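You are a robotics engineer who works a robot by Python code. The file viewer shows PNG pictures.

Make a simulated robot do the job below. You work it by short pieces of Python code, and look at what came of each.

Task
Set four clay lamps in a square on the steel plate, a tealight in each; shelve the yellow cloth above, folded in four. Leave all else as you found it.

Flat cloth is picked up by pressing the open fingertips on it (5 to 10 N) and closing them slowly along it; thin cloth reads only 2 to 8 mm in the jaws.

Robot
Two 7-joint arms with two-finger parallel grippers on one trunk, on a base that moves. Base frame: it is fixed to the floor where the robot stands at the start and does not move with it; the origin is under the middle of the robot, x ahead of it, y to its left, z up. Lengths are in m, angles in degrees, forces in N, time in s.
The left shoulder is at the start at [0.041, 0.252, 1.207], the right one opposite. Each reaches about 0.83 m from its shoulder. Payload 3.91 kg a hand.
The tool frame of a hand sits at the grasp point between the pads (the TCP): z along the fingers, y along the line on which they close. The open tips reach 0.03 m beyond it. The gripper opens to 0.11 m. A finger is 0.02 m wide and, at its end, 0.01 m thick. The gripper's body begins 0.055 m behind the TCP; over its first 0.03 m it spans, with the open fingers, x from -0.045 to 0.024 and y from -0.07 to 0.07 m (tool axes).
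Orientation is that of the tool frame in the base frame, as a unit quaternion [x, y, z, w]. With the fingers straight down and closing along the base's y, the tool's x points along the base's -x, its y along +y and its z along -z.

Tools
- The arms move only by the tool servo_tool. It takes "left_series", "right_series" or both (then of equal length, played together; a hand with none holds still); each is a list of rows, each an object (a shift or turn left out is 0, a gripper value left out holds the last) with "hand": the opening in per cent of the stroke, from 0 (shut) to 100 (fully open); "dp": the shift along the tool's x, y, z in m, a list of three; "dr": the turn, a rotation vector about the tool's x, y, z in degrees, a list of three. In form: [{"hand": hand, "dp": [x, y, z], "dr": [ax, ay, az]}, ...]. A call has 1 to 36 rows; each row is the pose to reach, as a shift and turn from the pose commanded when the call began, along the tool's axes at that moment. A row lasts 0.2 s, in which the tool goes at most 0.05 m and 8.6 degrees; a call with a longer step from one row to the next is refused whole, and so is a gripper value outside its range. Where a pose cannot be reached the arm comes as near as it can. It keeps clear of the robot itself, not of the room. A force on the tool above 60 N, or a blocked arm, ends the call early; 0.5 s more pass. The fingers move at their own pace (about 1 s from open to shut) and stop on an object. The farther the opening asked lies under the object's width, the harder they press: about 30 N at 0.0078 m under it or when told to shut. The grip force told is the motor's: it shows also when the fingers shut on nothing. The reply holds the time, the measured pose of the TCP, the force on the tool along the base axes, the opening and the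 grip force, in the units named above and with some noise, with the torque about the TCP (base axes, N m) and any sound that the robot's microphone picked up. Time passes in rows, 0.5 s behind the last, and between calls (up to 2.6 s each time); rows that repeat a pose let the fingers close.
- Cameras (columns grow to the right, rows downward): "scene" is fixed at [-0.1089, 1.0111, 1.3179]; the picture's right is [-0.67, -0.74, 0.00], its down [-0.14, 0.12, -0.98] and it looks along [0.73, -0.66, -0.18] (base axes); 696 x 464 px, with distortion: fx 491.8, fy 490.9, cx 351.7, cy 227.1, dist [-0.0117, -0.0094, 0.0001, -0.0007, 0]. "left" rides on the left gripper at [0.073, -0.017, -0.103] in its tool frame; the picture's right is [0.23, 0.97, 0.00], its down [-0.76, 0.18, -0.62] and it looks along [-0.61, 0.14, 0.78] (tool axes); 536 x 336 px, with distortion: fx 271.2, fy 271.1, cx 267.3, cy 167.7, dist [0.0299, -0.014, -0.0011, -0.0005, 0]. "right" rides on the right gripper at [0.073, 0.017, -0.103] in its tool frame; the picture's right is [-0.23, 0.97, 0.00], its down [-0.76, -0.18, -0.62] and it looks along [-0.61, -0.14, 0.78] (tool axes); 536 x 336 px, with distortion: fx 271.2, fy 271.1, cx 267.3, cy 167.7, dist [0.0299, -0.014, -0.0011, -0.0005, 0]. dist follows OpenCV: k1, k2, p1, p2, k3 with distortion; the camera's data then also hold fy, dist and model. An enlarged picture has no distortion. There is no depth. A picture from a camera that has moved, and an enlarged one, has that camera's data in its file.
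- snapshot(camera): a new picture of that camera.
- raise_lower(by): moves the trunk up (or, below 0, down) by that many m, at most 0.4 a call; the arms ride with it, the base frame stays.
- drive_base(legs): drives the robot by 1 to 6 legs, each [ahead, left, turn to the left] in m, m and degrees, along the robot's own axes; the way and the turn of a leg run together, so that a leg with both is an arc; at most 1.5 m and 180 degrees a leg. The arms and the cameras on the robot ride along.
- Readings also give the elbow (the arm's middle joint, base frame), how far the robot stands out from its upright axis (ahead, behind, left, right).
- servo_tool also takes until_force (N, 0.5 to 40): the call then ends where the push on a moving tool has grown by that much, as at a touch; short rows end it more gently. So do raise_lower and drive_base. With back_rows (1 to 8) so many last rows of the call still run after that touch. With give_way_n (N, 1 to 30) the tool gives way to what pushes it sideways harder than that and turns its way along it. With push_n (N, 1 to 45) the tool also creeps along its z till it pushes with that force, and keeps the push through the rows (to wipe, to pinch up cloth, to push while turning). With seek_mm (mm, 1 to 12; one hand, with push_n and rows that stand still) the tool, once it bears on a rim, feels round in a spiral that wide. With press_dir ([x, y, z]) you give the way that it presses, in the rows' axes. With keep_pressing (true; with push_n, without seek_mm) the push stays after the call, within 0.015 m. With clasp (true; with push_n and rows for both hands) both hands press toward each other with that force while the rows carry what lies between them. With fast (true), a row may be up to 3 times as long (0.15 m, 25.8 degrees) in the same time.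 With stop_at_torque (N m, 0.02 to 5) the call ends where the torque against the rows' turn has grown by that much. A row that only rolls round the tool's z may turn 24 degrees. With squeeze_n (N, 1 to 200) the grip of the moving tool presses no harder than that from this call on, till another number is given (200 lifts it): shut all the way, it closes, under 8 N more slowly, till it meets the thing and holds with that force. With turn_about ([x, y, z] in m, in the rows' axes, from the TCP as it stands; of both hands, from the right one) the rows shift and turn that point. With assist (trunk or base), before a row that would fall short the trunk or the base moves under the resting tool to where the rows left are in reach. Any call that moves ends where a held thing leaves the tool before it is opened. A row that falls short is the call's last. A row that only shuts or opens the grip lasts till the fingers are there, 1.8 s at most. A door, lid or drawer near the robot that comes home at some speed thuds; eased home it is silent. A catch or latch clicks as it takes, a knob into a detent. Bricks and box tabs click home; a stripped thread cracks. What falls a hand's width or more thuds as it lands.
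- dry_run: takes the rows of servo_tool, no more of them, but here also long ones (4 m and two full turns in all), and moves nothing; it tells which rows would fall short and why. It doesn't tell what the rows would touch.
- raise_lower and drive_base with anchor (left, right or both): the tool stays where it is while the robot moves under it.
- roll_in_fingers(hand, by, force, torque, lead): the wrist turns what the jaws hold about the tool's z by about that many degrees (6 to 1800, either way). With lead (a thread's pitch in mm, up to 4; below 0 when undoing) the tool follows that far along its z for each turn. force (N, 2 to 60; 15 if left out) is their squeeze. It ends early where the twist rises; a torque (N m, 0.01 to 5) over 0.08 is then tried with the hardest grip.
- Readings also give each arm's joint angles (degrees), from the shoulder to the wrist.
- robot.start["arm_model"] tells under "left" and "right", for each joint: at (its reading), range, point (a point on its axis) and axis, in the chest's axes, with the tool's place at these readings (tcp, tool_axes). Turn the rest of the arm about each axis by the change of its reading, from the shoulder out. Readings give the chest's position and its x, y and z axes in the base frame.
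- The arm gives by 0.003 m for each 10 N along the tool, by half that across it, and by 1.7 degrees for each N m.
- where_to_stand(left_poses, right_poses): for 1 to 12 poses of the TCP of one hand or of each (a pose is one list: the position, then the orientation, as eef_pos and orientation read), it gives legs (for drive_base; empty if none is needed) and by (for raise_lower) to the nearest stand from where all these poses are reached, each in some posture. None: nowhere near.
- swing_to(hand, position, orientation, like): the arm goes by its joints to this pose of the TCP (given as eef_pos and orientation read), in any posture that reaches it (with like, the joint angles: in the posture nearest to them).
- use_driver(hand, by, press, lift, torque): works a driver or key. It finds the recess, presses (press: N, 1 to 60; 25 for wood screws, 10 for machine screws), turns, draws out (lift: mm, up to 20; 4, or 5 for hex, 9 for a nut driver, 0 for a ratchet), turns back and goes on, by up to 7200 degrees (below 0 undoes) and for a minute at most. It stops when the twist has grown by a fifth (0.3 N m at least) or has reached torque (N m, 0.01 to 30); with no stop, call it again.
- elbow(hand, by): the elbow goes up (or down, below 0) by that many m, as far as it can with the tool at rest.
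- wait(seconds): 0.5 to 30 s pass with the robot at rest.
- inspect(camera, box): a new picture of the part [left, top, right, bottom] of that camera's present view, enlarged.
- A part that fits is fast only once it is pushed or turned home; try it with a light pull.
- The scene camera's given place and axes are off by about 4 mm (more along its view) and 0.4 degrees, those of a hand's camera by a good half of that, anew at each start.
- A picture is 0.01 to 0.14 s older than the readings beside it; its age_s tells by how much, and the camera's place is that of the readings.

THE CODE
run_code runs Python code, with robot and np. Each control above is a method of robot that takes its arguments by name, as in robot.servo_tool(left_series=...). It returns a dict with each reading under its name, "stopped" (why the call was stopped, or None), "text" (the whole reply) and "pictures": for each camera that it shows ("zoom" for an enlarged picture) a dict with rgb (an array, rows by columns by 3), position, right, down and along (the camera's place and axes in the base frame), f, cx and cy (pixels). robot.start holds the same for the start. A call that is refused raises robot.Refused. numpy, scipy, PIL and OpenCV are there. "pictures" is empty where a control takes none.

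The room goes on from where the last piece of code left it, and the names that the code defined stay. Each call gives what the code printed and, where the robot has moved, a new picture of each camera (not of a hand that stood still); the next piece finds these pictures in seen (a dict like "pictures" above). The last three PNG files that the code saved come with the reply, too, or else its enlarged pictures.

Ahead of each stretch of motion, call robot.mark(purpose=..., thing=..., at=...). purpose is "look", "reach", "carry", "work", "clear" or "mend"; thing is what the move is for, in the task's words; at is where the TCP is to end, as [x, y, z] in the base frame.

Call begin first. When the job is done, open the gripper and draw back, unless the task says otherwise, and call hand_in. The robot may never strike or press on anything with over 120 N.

Request:
begin()

```text
The code runs in /workdir/runs/start0.
time_s: 0.0
left_eef_pos: [0.2293, 0.2861, 1.3101]
left_orientation: [0.0, 1.0, -0.001, 0.0]
left_force: [0.5, 0.4, -0.9]
left_ft_torque: [-0.06, 0.0, 0.02]
left_gripper_width: 0.1099
left_grip_force: 0.2
left_joint angles: [32.0, 130.3, 32.9, 125.0, -30.0, 97.4, -133.0]
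left_elbow: [0.0121, 0.494, 1.4365]
right_eef_pos: [0.2955, 0.0448, 1.3763]
right_orientation: [0.0, 1.0, -0.001, 0.001]
right_force: [-0.8, 0.1, -0.5]
right_ft_torque: [0.0, -0.02, -0.01]
right_gripper_width: 0.1101
right_grip_force: 0.2
right_joint angles: [145.9, 0.4, -66.5, 79.5, 126.6, -115.2, 95.6]
right_elbow: [0.2982, -0.2275, 1.4195]
trunk travel left (down, up): [-0.463, 0.051]
robot x, y, heading: [-0.0014, -0.0003, -0.0]
stands out: [0.375, 0.28, 0.575, 0.317]
chest position: [0.0222, -0.0002, 1.2131]
chest axes: [[0.9484, 0.0, -0.317], [0.0, 1.0, 0.0], [0.317, 0.0, 0.9484]]
at 0 s; pictures: scene, right, left
```

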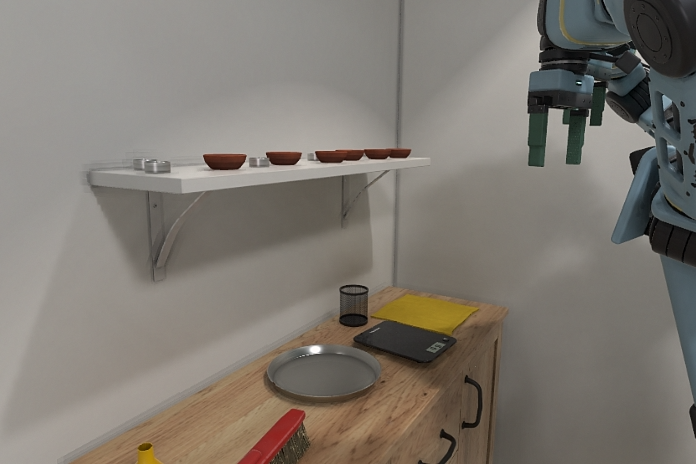

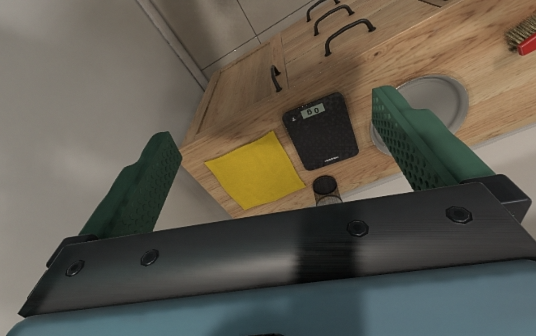

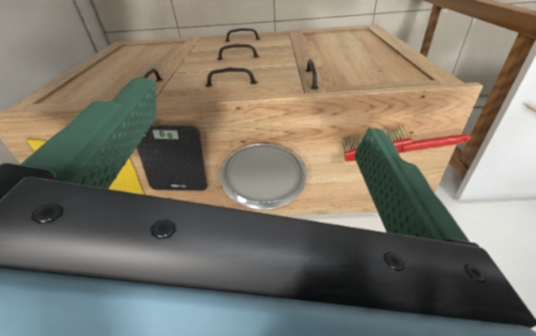

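```python
import json
s=robot.start
print(s.keys())
for k,v in s['pictures'].items():
    print(k,{a:(b if a!='rgb' else b.shape) for a,b in v.items()})
print(s['arm_model'])
print(s['text'])
z1=robot.inspect(camera='scene',box=[80,120,260,240])
z2=robot.inspect(camera='scene',box=[230,110,440,210])
z3=robot.inspect(camera='scene',box=[250,260,520,420])
print(z1['text'])
```

```text
dict_keys(['stopped', 'text', 'time_s', 'left_eef_pos', 'left_orientation', 'left_force', 'left_ft_torque', 'left_gripper_width', 'left_grip_force', 'left_joint angles', 'left_elbow', 'right_eef_pos', 'right_orientation', 'right_force', 'right_ft_torque', 'right_gripper_width', 'right_grip_force', 'right_joint angles', 'right_elbow', 'trunk travel left (down, up)', 'robot x, y, heading', 'stands out', 'chest position', 'chest axes', 'pictures', 'arm_model'])
scene {'position': array([-0.1089,  1.0111,  1.3179]), 'right': array([-0.6727, -0.7399,  0.    ]), 'down': array([-0.1352,  0.123 , -0.9832]), 'along': array([ 0.7274, -0.6614, -0.1828]), 'f': 491.8, 'cx': 351.7, 'cy': 227.1, 'fy': 490.9, 'dist': array([-0.0117, -0.0094,  0.0001, -0.0007,  0.    ]), 'model': 'radial', 'age_s': 0.044, 'rgb': (464, 696, 3)}
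right {'position': array([0.2222, 0.0624, 1.4778]), 'right': array([ 2.263e-01,  9.741e-01, -1.000e-04]), 'down': array([ 0.7602, -0.1765,  0.6252]), 'along': array([ 0.609 , -0.1416, -0.7804]), 'f': 271.2, 'cx': 267.3, 'cy': 167.7, 'fy': 271.1, 'dist': array([ 0.0299, -0.014 , -0.0011, -0.0005,  0.    ]), 'model': 'radial', 'age_s': 0.041, 'rgb': (336, 536, 3)}
left {'position': array([0.1569, 0.2678, 1.4131]), 'right': array([-2.287e-01,  9.735e-01, -9.000e-04]), 'down': array([0.761 , 0.1794, 0.6235]), 'along': array([ 0.6071,  0.1419, -0.7819]), 'f': 271.2, 'cx': 267.3, 'cy': 167.7, 'fy': 271.1, 'dist': array([ 0.0299, -0.014 , -0.0011, -0.0005,  0.    ]), 'model': 'radial', 'age_s': 0.055, 'rgb': (336, 536, 3)}
{'left': {'at': [31.97, 130.33, 32.86, 124.97, -30.02, 97.43, -133.04], 'range': [[-66.0, 170.0], [-23.0, 147.0], [-147.0, 147.0], [2.0, 144.0], [-164.0, 164.0], [-115.0, 115.0], [-172.0, 172.0]], 'point': [[0.02, 0.182, 0.0], [0.02, 0.252, 0.0], [-0.0142, 0.3281, 0.0548], [-0.0792, 0.4951, 0.2066], [-0.0201, 0.4366, 0.2669], [0.1054, 0.2852, 0.3374], [0.1229, 0.2852, 0.2852]], 'axis': [[0.0, -1.0, 0.0], [0.8484, 0.0, 0.5294], [0.3427, -0.7623, -0.5491], [0.7993, 0.5437, -0.2559], [-0.6009, 0.7247, -0.3373], [0.6932, 0.6825, 0.2316], [-0.3171, 0.0002, 0.9484]], 'slides': [False, False, False, False, False, False, False], 'tcp': [0.1657, 0.2852, 0.1572], 'tool_axes': [[-0.9484, -0.0001, -0.3171], [0.0, 1.0, -0.0002], [0.3171, -0.0002, -0.9484]]}, 'right': {'at': [145.94, 0.36, -66.54, 79.49, 126.56, -115.16, 95.57], 'range': [[-66.0, 170.0], [-23.0, 147.0], [-147.0, 147.0], [2.0, 144.0], [-164.0, 164.0], [-115.0, 115.0], [-172.0, 172.0]], 'point': [[0.02, -0.182, 0.0], [0.02, -0.252, 0.0], [0.0759, -0.2526, 0.0827], [0.1966, -0.2266, 0.2825], [0.1934, -0.1433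, 0.3426], [0.1477, 0.0449, 0.4209], [0.1651, 0.0449, 0.3688]], 'axis': [[0.0, -1.0, 0.0], [0.8284, 0.0, -0.5601], [0.5601, -0.0064, 0.8284], [-0.7614, -0.3981, 0.5117], [-0.2189, 0.9008, 0.3751], [0.9437, 0.0977, 0.3161], [0.3176, -0.0001, -0.9482]], 'slides': [False, False, False, False, False, False, False], 'tcp': [0.208, 0.0449, 0.2408], 'tool_axes': [[-0.9482, -0.0006, -0.3176], [-0.0005, 1.0, -0.0002], [0.3176, -0.0001, -0.9482]]}}
time_s: 0.0
left_eef_pos: [0.2293, 0.2861, 1.3101]
left_orientation: [0.0, 1.0, -0.001, 0.0]
left_force: [0.5, 0.4, -0.9]
left_ft_torque: [-0.06, 0.0, 0.02]
left_gripper_width: 0.1099
left_grip_force: 0.2
left_joint angles: [32.0, 130.3, 32.9, 125.0, -30.0, 97.4, -133.0]
left_elbow: [0.0121, 0.494, 1.4365]
right_eef_pos: [0.2955, 0.0448, 1.3763]
right_orientation: [0.0, 1.0, -0.001, 0.001]
right_force: [-0.8, 0.1, -0.5]
right_ft_torque: [0.0, -0.02, -0.01]
right_gripper_width: 0.1101
right_grip_force: 0.2
right_joint angles: [145.9, 0.4, -66.5, 79.5, 126.6, -115.2, 95.6]
right_elbow: [0.2982, -0.2275, 1.4195]
trunk travel left (down, up): [-0.463, 0.051]
robot x, y, heading: [-0.0014, -0.0003, -0.0]
stands out: [0.375, 0.28, 0.575, 0.317]
chest position: [0.0222, -0.0002, 1.2131]
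chest axes: [[0.9484, 0.0, -0.317], [0.0, 1.0, 0.0], [0.317, 0.0, 0.9484]]
3.81 times; it has an f, cx and cy of its own
at 0 s; pictures: 002_zoom.png, 003_zoom.png, 004_zoom.png
```

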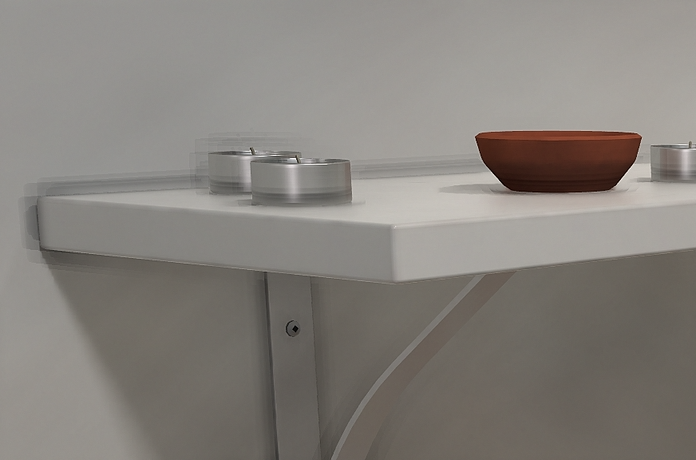

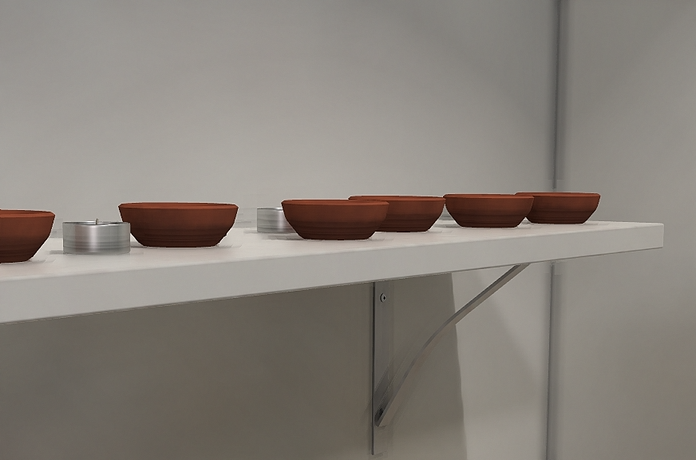

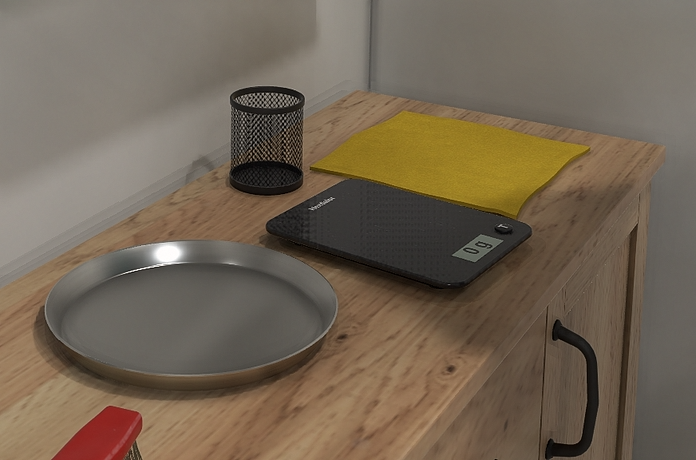

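```python
import cv2
from PIL import Image, ImageDraw
from scipy.spatial.transform import Rotation as Rot
def camR(p): return np.stack([p['right'],p['down'],p['along']],1)
def ray(p,uv):
    K=np.array([[p['f'],0,p['cx']],[0,p.get('fy',p['f']),p['cy']],[0,0,1.]])
    d=p.get('dist',None)
    if d is None: d=np.zeros(5)
    xy=cv2.undistortPoints(np.array([[uv]],float),K,np.array(d,float)).ravel()
    v=camR(p)@np.array([xy[0],xy[1],1.]); return np.array(p['position'],float),v/np.linalg.norm(v)
def proj(p,X):
    X=np.atleast_2d(np.array(X,float))
    Xc=(X-p['position'])@camR(p)
    K=np.array([[p['f'],0,p['cx']],[0,p.get('fy',p['f']),p['cy']],[0,0,1.]])
    d=p.get('dist',None)
    if d is None: d=np.zeros(5)
    uv,_=cv2.projectPoints(Xc,np.zeros(3),np.zeros(3),K,np.array(d,float))
    return uv.reshape(-1,2)
def onz(p,uv,z):
    o,v=ray(p,uv); return o+v*(z-o[2])/v[2]
def onplane(p,uv,ax,val):
    o,v=ray(p,uv); return o+v*(val-o[ax])/v[ax]
def tri(*obs):
    A=np.zeros((3,3));b=np.zeros(3);rs=[]
    for p,uv in obs:
        o,v=ray(p,uv);M=np.eye(3)-np.outer(v,v);A+=M;b+=M@o;rs.append((o,M))
    X=np.linalg.solve(A,b)
    return X,[round(float(np.linalg.norm(M@(X-o))),4) for o,M in rs]
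np.set_printoptions(precision=4,suppress=True)
def Z(cam,box):
    return robot.inspect(camera=cam,box=box)['pictures']['zoom']
S0=s['pictures']
Z1=z1['pictures']['zoom'];Z2=z2['pictures']['zoom'];Z3=z3['pictures']['zoom']
print({a:(b if a!='rgb' else b.shape) for a,b in Z3.items()})
ZR=Z('right',[170,70,400,230])
ZL=Z('left',[100,90,340,230])
ZR2=Z('right',[340,30,536,190])
```

```text
{'position': array([-0.1089,  1.0111,  1.3179]), 'right': array([-0.6727, -0.7399,  0.    ]), 'down': array([-0.1352,  0.123 , -0.9832]), 'along': array([ 0.7274, -0.6614, -0.1828]), 'f': 1262.9, 'cx': 261.6, 'cy': -61.7, 'age_s': 0.044, 'rgb': (460, 696, 3)}
at 0 s; pictures: 005_zoom.png, 006_zoom.png, 007_zoom.png
```

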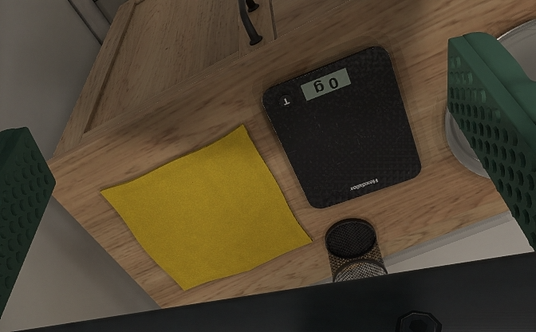

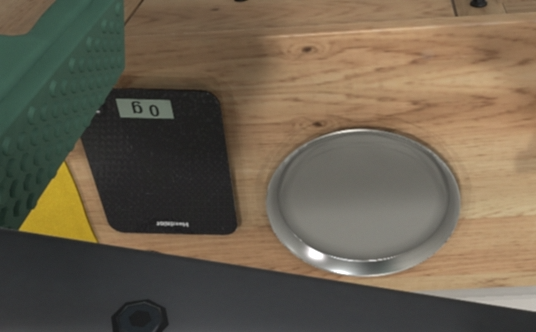

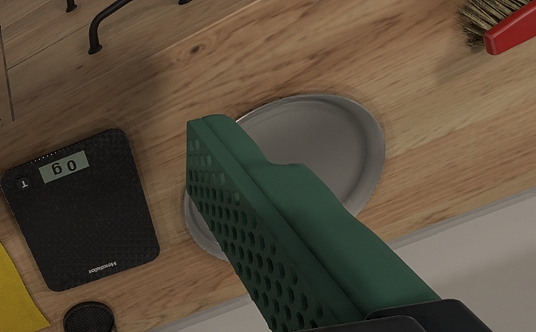

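```python
for n,a,b in [('backfar',(404,111),(183,290)),('frontfar',(590,148),(100,191)),('frontnear',(516,217),(244,124)),('backnear',(310,168),(313,243))]:
    print(n,tri((Z3,a),(ZR,b)))
print('table front far corner',tri((Z3,(667,146)),(ZR,(47,163))))
print('knot',tri((Z3,(450,369)),(ZL,(308,49)),(ZR2,(195,49))))
print('knot2',tri((Z3,(341,337)),(ZL,(317,124))))
print('display',tri((Z3,(477,248)),(ZL,(146,109)),(ZR,(326,85))))
```

```text
backfar (array([ 0.934 , -0.1905,  0.7934]), [0.0019, 0.0019])
frontfar (array([ 0.6925, -0.2527,  0.7926]), [0.0022, 0.0022])
frontnear (array([ 0.624 , -0.0123,  0.7953]), [0.0013, 0.0013])
backnear (array([0.8667, 0.0498, 0.7972]), [0.0004, 0.0004])
table front far corner (array([ 0.6208, -0.3046,  0.8016]), [0.0026, 0.0026])
knot (array([0.4745, 0.2713, 0.7929]), [0.0046, 0.0052, 0.0018])
knot2 (array([0.5725, 0.2961, 0.7897]), [0.0045, 0.0045])
display (array([0.5816, 0.1026, 0.8101]), [0.0036, 0.0052, 0.0027])
at 0 s; pictures: none, as the robot has not moved
```

```python
zt=0.795
L0=S0['left'];R0=S0['right'];SC=S0['scene']
print('left cam: front edge',[onz(L0,uv,zt) for uv in [(0,113),(160,101),(300,92),(480,83)]])
print('left cam: back edge',[onz(L0,uv,zt) for uv in [(300,214),(370,212)]])
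print('scene: front edge',[onz(SC,uv,zt) for uv in [(508,310),(460,367),(410,430)]])
print('Z3 front edge',[onz(Z3,uv,zt) for uv in [(667,146),(560,275),(420,440)]])
print('Z3 back edge',[onz(Z3,uv,zt) for uv in [(358,91),(200,178),(0,288)]])
print('scene back edge',[onz(SC,uv,zt) for uv in [(389,287),(200,390),(72,463)]])
for z in (0.80,0.81,0.82):
  pts=np.array([onz(Z3,uv,z) for uv in [(45,308),(190,240),(339,300),(190,376),(100,255),(290,258),(310,343),(80,352)]])
  A=np.c_[2*pts[:,:2],np.ones(len(pts))];c=np.linalg.lstsq(A,(pts[:,:2]**2).sum(1),rcond=None)[0]
  print('Z3 plate',z,c[:2],np.sqrt(c[2]+c[0]**2+c[1]**2))
  pts=np.array([onz(ZL,uv,z) for uv in [(267,205),(362,128),(461,202),(362,276),(295,150),(435,150),(432,255),(295,255)]])
  A=np.c_[2*pts[:,:2],np.ones(len(pts))];c=np.linalg.lstsq(A,(pts[:,:2]**2).sum(1),rcond=None)[0]
  print('ZL plate',z,c[:2],np.sqrt(c[2]+c[0]**2+c[1]**2))
ZS=Z('scene',[140,130,260,210]);
ZS2=Z('scene',[240,130,360,190]);
ZS3=Z('scene',[325,130,440,190]);
```

```text
left cam: front edge [array([ 0.6208, -0.304 ,  0.795 ]), array([0.4952, 0.0795, 0.795 ]), array([0.3949, 0.403 , 0.795 ]), array([0.2814, 0.8008, 0.795 ])]
left cam: back edge [array([0.806, 0.533, 0.795]), array([0.7425, 0.7568, 0.795 ])]
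scene: front edge [array([ 0.6252, -0.3012,  0.795 ]), array([0.5006, 0.1204, 0.795 ]), array([0.415 , 0.3923, 0.795 ])]
Z3 front edge [array([ 0.6337, -0.3226,  0.795 ]), array([0.5168, 0.0669, 0.795 ]), array([0.4285, 0.3679, 0.795 ])]
Z3 back edge [array([ 1.0346, -0.2074,  0.795 ]), array([0.9308, 0.159 , 0.795 ]), array([0.8441, 0.4663, 0.795 ])]
scene back edge [array([ 1.0306, -0.2021,  0.795 ]), array([0.8043, 0.6092, 0.795 ]), array([0.7218, 0.8703, 0.795 ])]
Z3 plate 0.8 [0.701  0.3586] 0.1275164602322983
ZL plate 0.8 [0.6794 0.3783] 0.1292258591779147
Z3 plate 0.81 [0.6854 0.3712] 0.12505427718089362
ZL plate 0.81 [0.6708 0.3765] 0.12711811396216027
Z3 plate 0.82 [0.6698 0.3838] 0.12259209412948503
ZL plate 0.82 [0.6623 0.3747] 0.1250103687464053
at 0 s; pictures: 008_zoom.png, 009_zoom.png, 010_zoom.png
```

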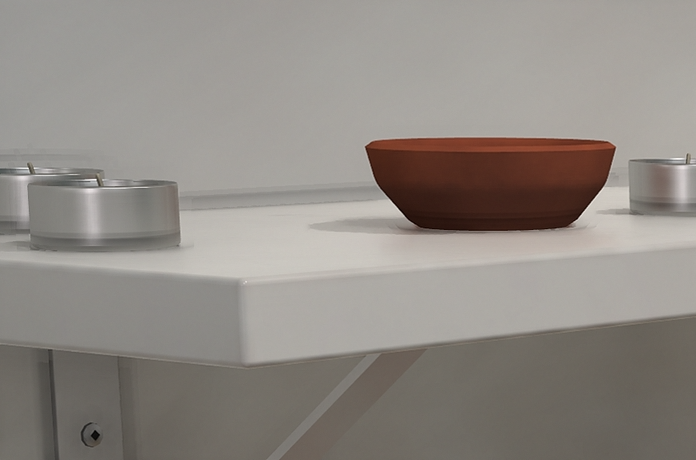

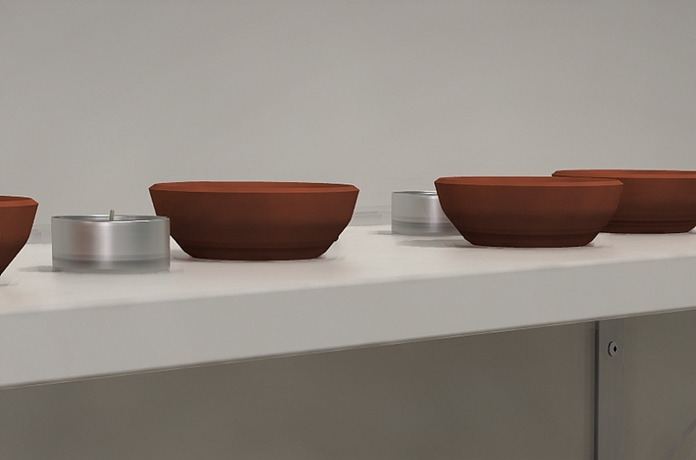

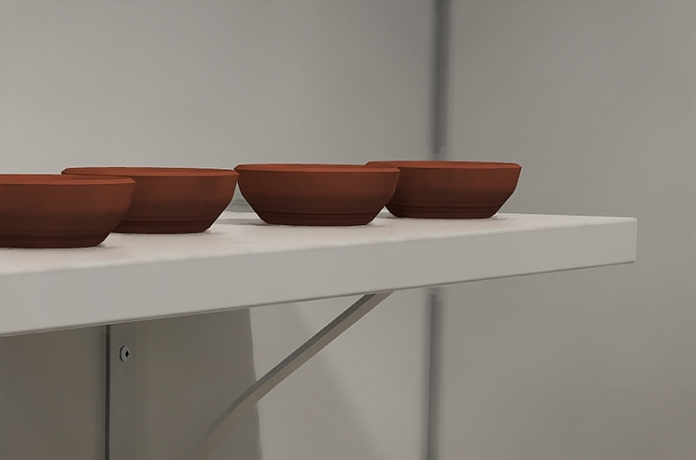

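```python
th=np.radians(16.6)
U=np.array([np.cos(th),np.sin(th),0]);W=np.array([-np.sin(th),np.cos(th),0]);ZZ=np.array([0,0,1.])
F=np.stack([U,W,ZZ],1)
def toF(X): return np.array(X)@F
def frF(x): return F@np.array(x,float)
def onu(p,uv,u):
    o,v=ray(p,uv); return o+v*(u-o@U)/(v@U)
for uw in (0.935,0.945,0.96):
    a=toF(onu(Z1,(38,197),uw));b=toF(onu(Z1,(40,249),uw));print('wall',uw,a,b)
    zs=a[2]
    print(' front-left top',toF(onz(Z1,(394,225),zs)),'bot',toF(onz(Z1,(395,283),b[2])))
    print(' front-right top',toF(onz(ZS3,(636,218),zs)),'bot',toF(onz(ZS3,(636,262),b[2])))
print('wall corner',toF(onu(SC,(398,200),0.945)))
print('scene cam',toF(SC['position']))
print('shelf edge in right cam', [toF(onz(R0,uv,1.22)) for uv in [(345,197),(410,180),(500,150),(535,137)]])
print('shelf edge in left cam', [toF(onz(L0,uv,1.22)) for uv in [(300,218),(370,216),(470,207)]])
for n,X in [('plate',[0.672,0.377,0.815]),('c1',[0.934,-0.1905,0.7934]),('c2',[0.6925,-0.2527,0.79]),('c3',[0.624,-0.0123,0.79]),('c4',[0.8667,0.0498,0.797]),('corner',[0.625,-0.305,0.795])]: print(n,toF(X))
print('scale',[toF(onz(ZR,uv,0.812)) for uv in [(262,92),(384,44),(423,175),(313,210)]])
print('scale',[toF(onz(Z3,uv,0.812)) for uv in [(536,228),(450,286),(262,225),(350,178)]])
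print('cup',toF(onz(Z3,(266,178),0.797)),toF(onz(ZR,(350,238),0.797)))
print('brush',toF(onz(L0,(346,157),0.82)),toF(onz(L0,(470,137),0.82)))
ZL3=Z('left',[380,0,536,240])
ZS4=Z('scene',[0,330,330,464])
```

```text
wall 0.935 [0.935  0.5531 1.2636] [0.935  0.5544 1.2424]
 front-left top [0.7016 0.5691 1.2636] bot [0.7126 0.5611 1.2424]
 front-right top [ 0.6543 -0.1556  1.2636] bot [ 0.675  -0.2079  1.2424]
wall 0.945 [0.945  0.5472 1.2629] [0.945  0.5485 1.2414]
 front-left top [0.7085 0.5633 1.2629] bot [0.7196 0.5552 1.2414]
 front-right top [ 0.6606 -0.171   1.2629] bot [ 0.6815 -0.224   1.2414]
wall 0.96 [0.96   0.5383 1.2618] [0.96   0.5396 1.2399]
 front-left top [0.7188 0.5547 1.2618] bot [0.7301 0.5464 1.2399]
 front-right top [ 0.67   -0.1941  1.2618] bot [ 0.6914 -0.2481  1.2399]
wall corner [ 0.945  -0.5798  1.0921]
scene cam [0.1845 1.0001 1.3179]
shelf edge in right cam [array([ 0.5048, -0.0409,  1.22  ]), array([0.5163, 0.0399, 1.22  ]), array([0.5197, 0.138 , 1.22  ]), array([0.519 , 0.1718, 1.22  ])]
shelf edge in left cam [array([0.4512, 0.2334, 1.22  ]), array([0.4521, 0.307 , 1.22  ]), array([0.4438, 0.4052, 1.22  ])]
plate [0.7517 0.1693 0.815 ]
c1 [ 0.8406 -0.4494  0.7934]
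c2 [ 0.5914 -0.44    0.79  ]
c3 [ 0.5945 -0.1901  0.79  ]
c4 [ 0.8448 -0.1999  0.797 ]
corner [ 0.5118 -0.4708  0.795 ]
scale [array([ 0.5535, -0.1417,  0.812 ]), array([0.57  , 0.0198, 0.812 ]), array([ 0.7882, -0.0003,  0.812 ]), array([ 0.7692, -0.167 ,  0.812 ])]
scale [array([ 0.5568, -0.1373,  0.812 ]), array([0.5799, 0.0232, 0.812 ]), array([ 0.7906, -0.0046,  0.812 ]), array([ 0.7738, -0.1614,  0.812 ])]
cup [ 0.8715 -0.1474  0.797 ] [ 0.8652 -0.1429  0.797 ]
brush [0.6745 0.3981 0.82  ] [0.63   0.7028 0.82  ]
at 0 s; pictures: 011_zoom.png, 012_zoom.png
```

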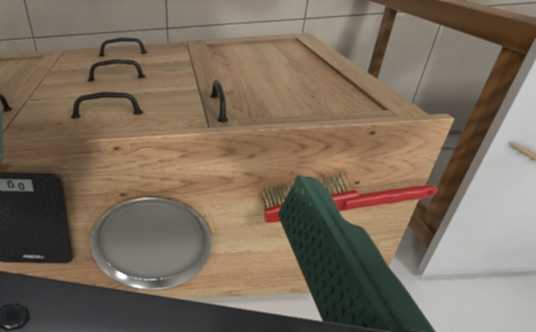

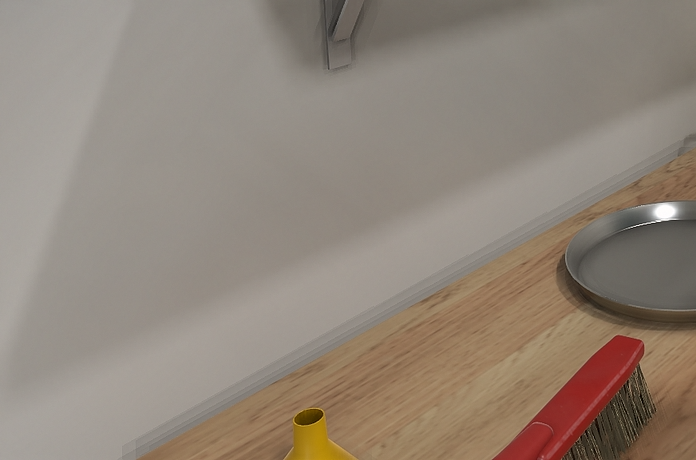

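```python
print('right end',toF(onu(ZS3,(636,218),0.71)),toF(onu(ZS3,(636,262),0.71)))
print('left end',toF(onu(Z1,(394,225),0.71)),toF(onu(Z1,(395,283),0.71)))
def bysize(p,l,r,D):
    o,a=ray(p,l);_,b=ray(p,r)
    ang=np.arccos(a@b);m=(a+b)/np.linalg.norm(a+b)
    return toF(o+m*(D/2)/np.sin(ang/2))
T={'T1':(Z1,(251,162),(351,162)),'T2':(Z1,(208,154),(301,154)),'T3':(ZS2,(51,218),(170,218))}
for k,(p,l,r) in T.items(): print(k,bysize(p,l,r,0.038))
Ls={'L1':(ZS,(365,146),(616,146)),'L2':(ZS2,(148,188),(360,188)),'L3':(ZS2,(434,181),(624,181)),'L4':(ZS3,(61,173),(239,173)),'L5':(ZS3,(233,168),(401,168)),'L6':(ZS3,(364,165),(522,165))}
for D in (0.07,0.075):
  for k,(p,l,r) in Ls.items(): print(D,k,bysize(p,l,r,D))
print('T4 dir',[toF(onu(ZS2,(432,193),u)) for u in (0.8,0.85,0.9)])
r=robot.dry_run(left_series=[{'dp':[-0.4,0,0]}]);print(r['text'])
print(robot.where_to_stand(left_poses=[list(frF([0.78,0.35,1.28]))+[0,1,0,0]]))
```

```text
right end [ 0.71   -0.2925  1.2572] [ 0.71  -0.294  1.237]
left end [0.71   0.5621 1.2627] [0.71   0.5632 1.2427]
T1 [0.8415 0.497  1.2778]
T2 [0.9149 0.4646 1.2779]
T3 [0.8169 0.2902 1.2769]
0.07 L1 [0.7861 0.4076 1.2864]
0.07 L2 [0.7934 0.2451 1.2856]
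0.07 L3 [0.7717 0.1121 1.2848]
0.07 L4 [ 0.7996 -0.0101  1.2833]
0.07 L5 [ 0.7776 -0.108   1.2833]
0.07 L6 [ 0.7692 -0.2108  1.2823]
0.075 L1 [0.8291 0.3653 1.2842]
0.075 L2 [0.8369 0.1912 1.2833]
0.075 L3 [0.8136 0.0487 1.2824]
0.075 L4 [ 0.8436 -0.0823  1.2809]
0.075 L5 [ 0.82   -0.1871  1.2808]
0.075 L6 [ 0.811  -0.2973  1.2797]
T4 dir [array([0.8   , 0.134 , 1.2805]), array([0.85  , 0.0637, 1.2775]), array([ 0.9   , -0.0067,  1.2745])]
left hand would fall short: row 1 (row 1: joint 2, 6 at its end (1 is at the shoulder); short by 0.088 m and 0.0 degrees; no clear posture reaches the last pose from here; it does with the base 0.1 m ahead and 0.0 to the left; it does with the tool turned by [21.0, -21.0, 0.0] degrees about the base axes; with assist the robot looks for a place from which the rows are in reach)
{'stopped': None, 'text': 'legs: [[0.15, 0.15, 0.0], [0.0, 0.0, -15.0]]\nby: 0.0', 'legs': [[0.15, 0.15, 0.0], [0.0, 0.0, -15.0]], 'by': 0.0, 'pictures': {}}
at 0 s; pictures: scene
```

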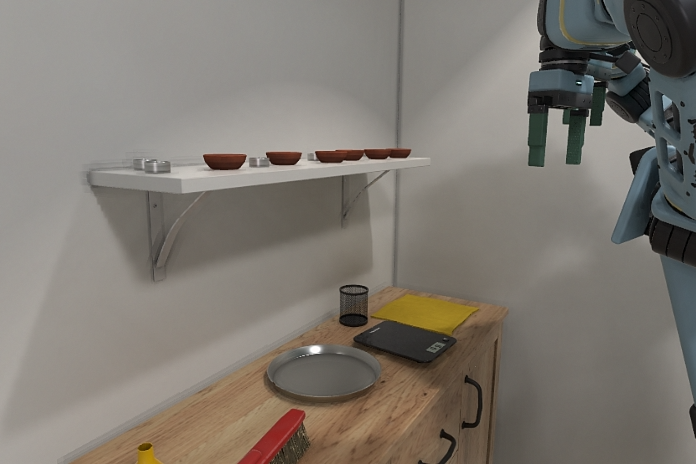

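```python
from scipy.optimize import least_squares
AM=s['arm_model']
def fk(side,q):
    m=AM[side];R=np.eye(3);t=np.zeros(3);pts=[]
    for i in range(7):
        p=np.array(m['point'][i]);a=np.array(m['axis'][i]);a=a/np.linalg.norm(a)
        pts.append(R@p+t)
        Ri=Rot.from_rotvec(a*np.radians(q[i]-m['at'][i])).as_matrix()
        t=R@(p-Ri@p)+t;R=R@Ri
    return R@np.array(m['tcp'])+t,R@np.array(m['tool_axes']).T,np.array(pts)
def chest(r): return np.array(r['chest position']),np.array(r['chest axes']).T
cp,cR=chest(s)
for sd in ('left','right'):
    p,R,pts=fk(sd,s[sd+'_joint angles']);print(cp+cR@p,(cR@R).round(2),cp+cR@pts[3])
def ori(tilt=0,yaw=0,roll=0):
    # tool rotation in base frame. yaw: about vertical from the wall normal; tilt: fingers lean forward; roll about tool z
    R0=np.diag([-1.,1,-1])
    return Rot.from_euler('z',np.degrees(th)+yaw,degrees=True).as_matrix()@Rot.from_euler('y',-tilt,degrees=True).as_matrix()@R0@Rot.from_euler('z',roll,degrees=True).as_matrix()
def ik(side,P,R,cp,cR,q0,w=0.0005):
    Pc=cR.T@(P-cp);Rc=cR.T@R;rg=np.array(AM[side]['range'])
    q0=np.clip(q0,rg[:,0]+.01,rg[:,1]-.01)
    def f(q):
        p,Rr,_=fk(side,q)
        return np.r_[(p-Pc),0.2*Rot.from_matrix(Rr@Rc.T).as_rotvec(),w*np.radians(q-q0)]
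    r=least_squares(f,q0,bounds=(rg[:,0],rg[:,1]),x_scale=57.)
    return r.x,np.linalg.norm(r.fun[:6]),cp+cR@fk(side,r.x)[2][3]
def chest_at(u,w,hd=0):
    Rz=Rot.from_euler('z',np.degrees(th)+hd,degrees=True).as_matrix()
    return frF([u,w,0])+Rz@(np.array(s['chest position'])-[-0.0014,-0.0003,0]),Rz@np.array(s['chest axes']).T
for ub in (0.18,):
  c,Rc=chest_at(ub,0.17)
  for sd,lst in (('left',[(0.6,0.41,1.36),(0.79,0.41,1.295),(0.79,0.245,1.295),(0.84,0.497,1.295),(0.915,0.465,1.295),(0.62,0.3,1.3),(0.62,0.25,1.0),(0.8,0.22,0.84),(0.7,0.22,0.84)]),('right',[(0.6,0.05,1.36),(0.77,0.11,1.295),(0.8,-0.01,1.295),(0.87,0.04,1.295),(0.62,0.05,1.3),(0.62,0.1,1.0),(0.8,0.12,0.84),(0.7,0.12,0.84)])):
    for tilt in (15,30,40):
      q=np.array(s[sd+'_joint angles'])
      for x in lst:
        q,e,el=ik(sd,frF(x),ori(tilt),c,Rc,q)
        print(sd,tilt,x,q.round(0),round(e,3),toF(el).round(2))
```

```text
[0.229  0.2848 1.3097] [[-1.  0.  0.]
 [ 0.  1. -0.]
 [-0. -0. -1.]] [0.0125 0.495  1.434 ]
[0.2958 0.0444 1.3756] [[-1. -0. -0.]
 [-0.  1.  0.]
 [ 0.  0. -1.]] [ 0.2984 -0.227   1.4185]
left 15 (0.6, 0.41, 1.36) [   7.  147.   42.   97.  -42.   84. -141.] 0.0 [0.3  0.59 1.49]
left 15 (0.79, 0.41, 1.295) [ -44.  147.   90.   69.  -83.   97. -144.] 0.019 [0.48 0.58 1.34]
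left 15 (0.79, 0.245, 1.295) [ -44.  147.   90.   88.  -82.   78. -125.] 0.097 [0.48 0.58 1.34]
left 15 (0.84, 0.497, 1.295) [ -46.  147.   90.   52.  -87.   95. -161.] 0.026 [0.49 0.58 1.34]
left 15 (0.915, 0.465, 1.295) [ -49.  147.   90.   54.  -89.   82. -159.] 0.08 [0.49 0.58 1.32]
left 15 (0.62, 0.3, 1.3) [ -33.  147.   90.  100.  -68.   98. -111.] 0.005 [0.45 0.58 1.39]
left 15 (0.62, 0.25, 1.0) [ -66.  147.   80.  120. -105.   77.  -91.] 0.02 [0.52 0.58 1.23]
left 15 (0.8, 0.22, 0.84) [ -66.  147.   57.   97. -108.   36. -107.] 0.137 [0.52 0.58 1.22]
left 15 (0.7, 0.22, 0.84) [ -66.  147.   56.  108. -115.   42.  -95.] 0.101 [0.52 0.58 1.22]
left 30 (0.6, 0.41, 1.36) [  15.  145.   37.  108.  -50.   69. -136.] 0.0 [0.26 0.6  1.49]
left 30 (0.79, 0.41, 1.295) [ -28.  147.   64.   78.  -75.   75. -140.] 0.0 [0.44 0.58 1.4 ]
left 30 (0.79, 0.245, 1.295) [ -44.  147.   90.   93.  -94.   74. -120.] 0.075 [0.48 0.58 1.34]
left 30 (0.84, 0.497, 1.295) [ -45.  144.   88.   60.  -90.   85. -156.] 0.0 [0.48 0.59 1.34]
left 30 (0.915, 0.465, 1.295) [ -49.  147.   90.   56.  -94.   74. -156.] 0.046 [0.5  0.58 1.32]
left 30 (0.62, 0.3, 1.3) [ -32.  145.   91.  110.  -80.   93. -105.] 0.0 [0.44 0.59 1.39]
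left 30 (0.62, 0.25, 1.0) [ -66.  147.   76.  127. -123.   79.  -81.] 0.019 [0.52 0.58 1.23]
left 30 (0.8, 0.22, 0.84) [ -66.  147.   55.  100. -130.   34.  -91.] 0.13 [0.52 0.58 1.22]
left 30 (0.7, 0.22, 0.84) [ -66.  147.   54.  112. -136.   43.  -79.] 0.1 [0.52 0.58 1.22]
left 40 (0.6, 0.41, 1.36) [  19.  143.   36.  115.  -59.   62. -129.] 0.0 [0.24 0.61 1.48]
left 40 (0.79, 0.41, 1.295) [ -19.  147.   51.   88.  -76.   59. -133.] 0.0 [0.41 0.59 1.43]
left 40 (0.79, 0.245, 1.295) [ -45.  147.   90.   96. -103.   72. -116.] 0.062 [0.49 0.58 1.34]
left 40 (0.84, 0.497, 1.295) [ -46.  138.   89.   72.  -97.   77. -149.] 0.0 [0.46 0.62 1.32]
left 40 (0.915, 0.465, 1.295) [ -50.  147.   90.   58.  -98.   69. -154.] 0.024 [0.5  0.58 1.32]
left 40 (0.62, 0.3, 1.3) [-32. 143.  92. 117. -90.  92. -99.] 0.0 [0.44 0.6  1.39]
left 40 (0.62, 0.25, 1.0) [ -66.  147.   73.  132. -136.   81.  -75.] 0.023 [0.52 0.58 1.23]
left 40 (0.8, 0.22, 0.84) [ -66.  147.   54.  102. -144.   35.  -80.] 0.129 [0.52 0.58 1.22]
left 40 (0.7, 0.22, 0.84) [ -66.  147.   52.  114. -150.   45.  -70.] 0.103 [0.51 0.58 1.22]
right 15 (0.6, 0.05, 1.36) [ 141.   26.  -71.   92.  108. -115.   72.] 0.0 [ 0.48 -0.2   1.38]
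right 15 (0.77, 0.11, 1.295) [ 134.    7.  -83.   53.   93. -103.   48.] 0.0 [ 0.52 -0.09  1.35]
right 15 (0.8, -0.01, 1.295) [ 133.   19.  -84.   54.   92. -103.   36.] 0.0 [ 0.52 -0.16  1.34]
right 15 (0.87, 0.04, 1.295) [132.  -5. -78.  11.  81. -97.  16.] 0.019 [ 0.52 -0.02  1.34]
right 15 (0.62, 0.05, 1.3) [ 136.   29.  -76.   98.  105. -108.   73.] 0.0 [ 0.49 -0.22  1.36]
right 15 (0.62, 0.1, 1.0) [108.  27. -94. 115.  73. -86.  89.] 0.0 [ 0.53 -0.21  1.2 ]
right 15 (0.8, 0.12, 0.84) [ 93.   6. -98.  55.  70. -64.  56.] 0.0 [ 0.54 -0.09  1.12]
right 15 (0.7, 0.12, 0.84) [  93.   17. -101.   86.   61.  -70.   77.] 0.0 [ 0.54 -0.15  1.11]
right 30 (0.6, 0.05, 1.36) [ 142.   30.  -71.  103.   98. -109.   75.] 0.0 [ 0.47 -0.22  1.38]
right 30 (0.77, 0.11, 1.295) [133.  14. -82.  72.  83. -94.  58.] 0.0 [ 0.52 -0.13  1.35]
right 30 (0.8, -0.01, 1.295) [132.  27. -82.  73.  83. -93.  45.] 0.0 [ 0.51 -0.21  1.33]
right 30 (0.87, 0.04, 1.295) [131.   8. -84.  42.  81. -88.  33.] 0.0 [ 0.53 -0.1   1.34]
right 30 (0.62, 0.05, 1.3) [ 140.   33.  -79.  110.   95. -101.   77.] 0.0 [ 0.47 -0.24  1.37]
right 30 (0.62, 0.1, 1.0) [ 110.   27. -100.  124.   56.  -86.  100.] 0.0 [ 0.53 -0.21  1.21]
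right 30 (0.8, 0.12, 0.84) [  95.   11. -106.   69.   52.  -57.   76.] 0.0 [ 0.54 -0.12  1.12]
right 30 (0.7, 0.12, 0.84) [  94.   18. -107.   95.   41.  -69.   93.] 0.0 [ 0.54 -0.16  1.12]
right 40 (0.6, 0.05, 1.36) [ 143.   32.  -72.  111.   91. -106.   78.] 0.0 [ 0.46 -0.23  1.38]
right 40 (0.77, 0.11, 1.295) [133.  17. -83.  82.  75. -90.  64.] 0.0 [ 0.52 -0.15  1.34]
right 40 (0.8, -0.01, 1.295) [131.  32. -83.  84.  76. -86.  52.] 0.0 [ 0.5  -0.23  1.32]
right 40 (0.87, 0.04, 1.295) [130.  16. -84.  59.  74. -81.  43.] 0.0 [ 0.53 -0.14  1.33]
right 40 (0.62, 0.05, 1.3) [140.  34. -79. 117.  86. -99.  81.] 0.0 [ 0.47 -0.25  1.36]
right 40 (0.62, 0.1, 1.0) [ 109.   26. -103.  128.   44.  -90.  106.] 0.0 [ 0.53 -0.2   1.2 ]
right 40 (0.8, 0.12, 0.84) [  95.   12. -109.   75.   37.  -57.   90.] 0.0 [ 0.54 -0.12  1.12]
right 40 (0.7, 0.12, 0.84) [  93.   18. -111.   98.   28.  -71.  103.] 0.0 [ 0.53 -0.16  1.11]
at 0 s; pictures: none, as the robot has not moved
```

```python
ZH=Z('scene',[480,0,696,180])
ZH2=Z('scene',[396,200,696,464])
ZH3=Z('right',[150,0,400,110])
```

```text
at 0 s; pictures: 016_zoom.png, 017_zoom.png, 018_zoom.png
```

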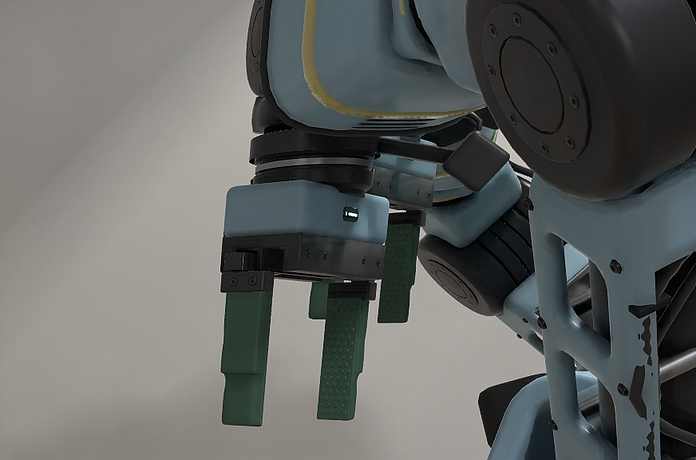

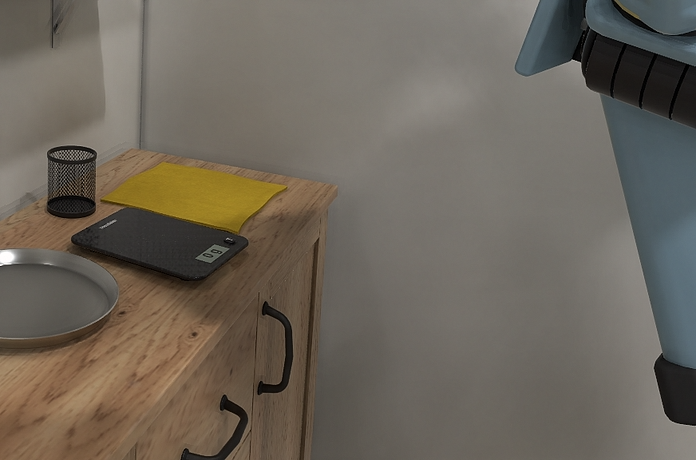

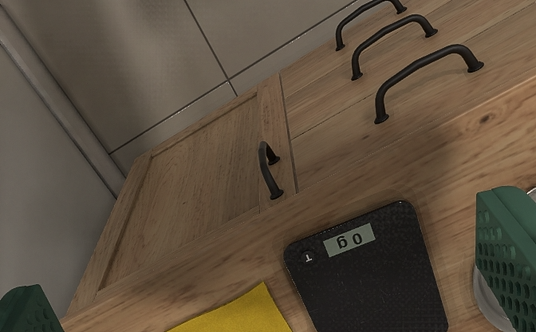

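```python
rng=np.random.default_rng(0)
def margin(side,q):
    rg=np.array(AM[side]['range']);return np.min(np.minimum(q-rg[:,0],rg[:,1]-q))
def sols(side,P,R,c,Rc,n=40):
    rg=np.array(AM[side]['range']);out=[]
    for i in range(n):
        q,e,el=ik(side,P,R,c,Rc,rng.uniform(rg[:,0],rg[:,1]),w=0.00005)
        if e<1e-3: out.append((round(margin(side,q)),q.round(0),toF(el).round(2)))
    return sorted(out,key=lambda a:-a[0])
c,Rc=chest_at(0.18,0.17)
for x in [(0.6,0.38,1.38),(0.79,0.3,1.295),(0.75,0.22,0.84)]:
    print(x)
    for o in sols('left',frF(x),ori(30),c,Rc,30)[:14]: print('  ',o)
```

```text
(0.6, 0.38, 1.38)
   (11, array([ -22.,  136.,   91.,  104.,  107., -101.,   62.]), array([0.39, 0.63, 1.4 ]))
   (11, array([-17., 136.,  85., 104., 110., -97.,  61.]), array([0.38, 0.63, 1.42]))
   (10, array([ -11.,  137.,   76.,  104.,  -67.,   92., -121.]), array([0.36, 0.63, 1.43]))
   (8, array([ 162.,   44.,  -95.,  104.,  -70.,   97., -119.]), array([0.38, 0.63, 1.42]))
   (0, array([ 140.,   41.,  -65.,  104.,  -82.,  115., -115.]), array([0.45, 0.62, 1.36]))
   (0, array([ 140.,   41.,  -65.,  104.,   98., -115.,   65.]), array([0.45, 0.62, 1.36]))
   (0, array([ 11., 147.,  45., 104., 130., -74.,  47.]), array([0.28, 0.59, 1.49]))
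   (0, array([ 140.,   41.,  -65.,  104.,   98., -115.,   65.]), array([0.45, 0.62, 1.36]))
   (0, array([ 140.,   41.,  -65.,  104.,   98., -115.,   65.]), array([0.45, 0.62, 1.36]))
   (0, array([ 11., 147.,  45., 104., 130., -74.,  47.]), array([0.28, 0.59, 1.49]))
   (0, array([ 140.,   41.,  -65.,  104.,  -82.,  115., -115.]), array([0.45, 0.62, 1.36]))
   (0, array([ -40.,  139.,  115.,  104.,   98., -115.,   65.]), array([0.45, 0.62, 1.36]))
(0.79, 0.3, 1.295)
   (29, array([ 141.,   22.,  -98.,   73.,  -86.,   84., -129.]), array([0.49, 0.52, 1.38]))
   (27, array([ 143.,   22., -100.,   73.,  -84.,   83., -129.]), array([0.49, 0.52, 1.38]))
   (27, array([ 143.,   22., -101.,   73.,   97.,  -83.,   51.]), array([0.49, 0.52, 1.38]))
   (26, array([136.,  22., -89.,  73.,  88., -89.,  51.]), array([0.51, 0.52, 1.36]))
   (24, array([ 146.,   21., -107.,   73.,  101.,  -79.,   50.]), array([0.48, 0.51, 1.4 ]))
   (18, array([129.,  21., -77.,  73.,  78., -97.,  50.]), array([0.52, 0.52, 1.32]))
   (18, array([ 152.,   19., -117.,   73.,  110.,  -73.,   48.]), array([0.47, 0.5 , 1.42]))
   (10, array([ 121.,   19.,  -63.,   73.,   67., -105.,   48.]), array([0.54, 0.5 , 1.29]))
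   (5, array([ 164.,    9., -142.,   73.,  -45.,   59., -141.]), array([0.43, 0.46, 1.47]))
   (0, array([ 112.,   12.,  -44.,   73.,   50., -115.,   41.]), array([0.55, 0.47, 1.25]))
(0.75, 0.22, 0.84)
   (40, array([ 79.,  17., -83.,  83.,  33., -74.,  72.]), array([0.51, 0.49, 1.05]))
   (37, array([  97.,   14., -110.,   83.,   48.,  -61.,   88.]), array([0.54, 0.48, 1.13]))
   (33, array([ 63.,  11., -59.,  83.,  18., -82.,  55.]), array([0.46, 0.46, 0.98]))
   (32, array([  98.,   14., -111.,   83., -132.,   61.,  -92.]), array([0.54, 0.48, 1.14]))
   (31, array([ 101.,   13., -116.,   83.,   51.,  -58.,   91.]), array([0.55, 0.47, 1.15]))
   (29, array([ 56.,   6., -48.,  83.,  10., -84.,  47.]), array([0.44, 0.44, 0.95]))
   (26, array([  90.,   16.,  -99.,   83., -138.,   67.,  -99.]), array([0.53, 0.49, 1.1 ]))
   (21, array([ 49.,  -2., -35.,  83.,  -1., -84.,  35.]), array([0.41, 0.39, 0.93]))
   (16, array([ 46.,  -7., -28.,  83.,  -8., -84.,  29.]), array([0.4 , 0.37, 0.93]))
   (14, array([ 44.,  -9., -25.,  83., -10., -84.,  26.]), array([0.39, 0.36, 0.93]))
   (8, array([ 115.,    2., -139.,   83., -118.,   42.,  -76.]), array([0.56, 0.42, 1.22]))
   (5, array([ 41., -18., -14.,  83., -20., -81.,  16.]), array([0.37, 0.31, 0.93]))
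   (3, array([ 117.,   -1., -144.,   83., -116.,   38.,  -73.]), array([0.55, 0.4 , 1.23]))
   (1, array([ 40., -22., -10.,  83., -23., -79.,  12.]), array([0.36, 0.29, 0.93]))
at 0 s; pictures: none, as the robot has not moved
```

```python
for z in (0.0,0.15,0.3):
    print(z,[onz(L0,(c,0),z)[:2].round(3) for c in (120,160,200,240,280)])
print('floor contact',toF(onz(ZH3,(280,72),0)),toF(onz(ZH3,(150,152),0)),toF(onz(L0,(300,29),0)))
print('door handle',toF(tri((ZH3,(263,165)),(ZH2,(290,345)))[0]))
print('white corner',toF(onz(L0,(457,198),0)),'leg',toF(onz(L0,(458,170),0)),toF(onz(L0,(424,55),0)))
print('rail',[toF(onz(L0,(533,20),z)) for z in (0.7,0.9)],[toF(onz(L0,(450,0),z)) for z in (0.7,0.9)])
ZL4=Z('left',[80,0,330,100])
```

```text
0.0 [array([ 0.481, -0.326]), array([ 0.439, -0.155]), array([0.398, 0.017]), array([0.357, 0.189]), array([0.316, 0.362])]
0.15 [array([ 0.447, -0.263]), array([ 0.409, -0.11 ]), array([0.372, 0.044]), array([0.335, 0.198]), array([0.299, 0.352])]
0.3 [array([ 0.412, -0.2  ]), array([ 0.379, -0.065]), array([0.347, 0.07 ]), array([0.314, 0.206]), array([0.282, 0.342])]
floor contact [ 0.5443 -0.1062  0.    ] [ 0.5456 -0.4761  0.    ] [0.5273 0.3471 0.    ]
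door handle [ 0.4944 -0.1369  0.6644]
white corner [1.7127 1.4973 0.    ] leg [1.446  1.4068 0.    ] [0.6838 0.9625 0.    ]
rail [array([0.394 , 0.8188, 0.7   ]), array([0.3471, 0.6486, 0.9   ])] [array([0.3415, 0.6125, 0.7   ]), array([0.3094, 0.5001, 0.9   ])]
at 0 s; pictures: 019_zoom.png
```

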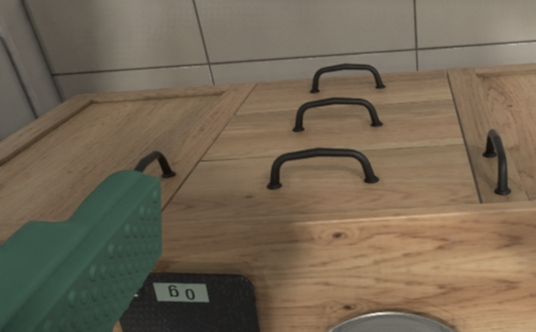

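```python
def quat(R): return [float(x) for x in Rot.from_matrix(R).as_quat()]
cp,cR=chest(s)
Pl=np.array([0.48,0.21,1.37]);Rl=ori(30,-16.6)
for o in sols('left',Pl,Rl,cp,cR,40)[:8]: print(o)
qa,e,el=ik('left',Pl,Rl,cp,cR,np.array([148,32,-88,90,-82,95,-125.]));print(qa,e,el)
q0=np.array(s['left_joint angles'])
for t in np.linspace(0,1,9):
    p,R,pts=fk('left',q0+(qa-q0)*t);print(round(t,2),cp+cR@p,(cR@R)[:,2],cp+cR@pts[3])
print(toF(onz(L0,(430,0),0)))
ZL5=Z('left',[400,0,536,130])
```

```text
(17, array([152.,  40., -90.,  95., 101., -98.,  56.]), array([0.36, 0.36, 1.4 ]))
(12, array([ 146.,   40.,  -81.,   95.,  -83.,  103., -124.]), array([0.37, 0.35, 1.38]))
(11, array([ 144.,   40.,  -79.,   95.,  -84.,  104., -123.]), array([0.38, 0.35, 1.37]))
(10, array([ 160.,   40., -100.,   95.,  106.,  -92.,   54.]), array([0.34, 0.36, 1.42]))
(7, array([-20., 140.,  79.,  95., 106., -92.,  54.]), array([0.33, 0.36, 1.42]))
(7, array([ -22.,  140.,   81.,   95.,  -75.,   93., -126.]), array([0.34, 0.36, 1.41]))
(6, array([ -16.,  141.,   73.,   95.,  -71.,   88., -127.]), array([0.32, 0.36, 1.43]))
(6, array([ -17.,  141.,   74.,   95.,  -71.,   89., -127.]), array([0.32, 0.36, 1.43]))
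[ 150.4129   40.1886  -87.6116   95.0316  -79.9424   99.1903 -124.1624] 2.2538728150427936e-07 [0.2439 0.4436 1.3905]
0.0 [0.229  0.2848 1.3097] [ 0.001  -0.0009 -1.    ] [0.0125 0.495  1.434 ]
0.12 [0.244  0.3443 1.3194] [ 0.1554 -0.1881 -0.9698] [-0.0141  0.5382  1.3696]
0.25 [0.266  0.3885 1.3106] [ 0.2609 -0.3463 -0.9011] [-0.0073  0.5682  1.3024]
0.38 [0.3024 0.4063 1.2945] [ 0.3066 -0.4648 -0.8306] [0.0302 0.5831 1.2483]
0.5 [0.3499 0.3936 1.2843] [ 0.3047 -0.5298 -0.7915] [0.0885 0.5823 1.2199]
0.62 [0.3982 0.3549 1.2877] [ 0.2873 -0.5249 -0.8012] [0.1533 0.566  1.2241]
0.75 [0.4376 0.3017 1.3047] [ 0.2972 -0.4355 -0.8497] [0.2087 0.5359 1.2599]
0.88 [0.4644 0.2489 1.3319] [ 0.368  -0.2564 -0.8938] [0.2416 0.4942 1.3195]
1.0 [0.48 0.21 1.37] [ 0.5   -0.    -0.866] [0.2439 0.4436 1.3905]
[0.4484 0.9179 0.    ]
at 0 s; pictures: 020_zoom.png
```

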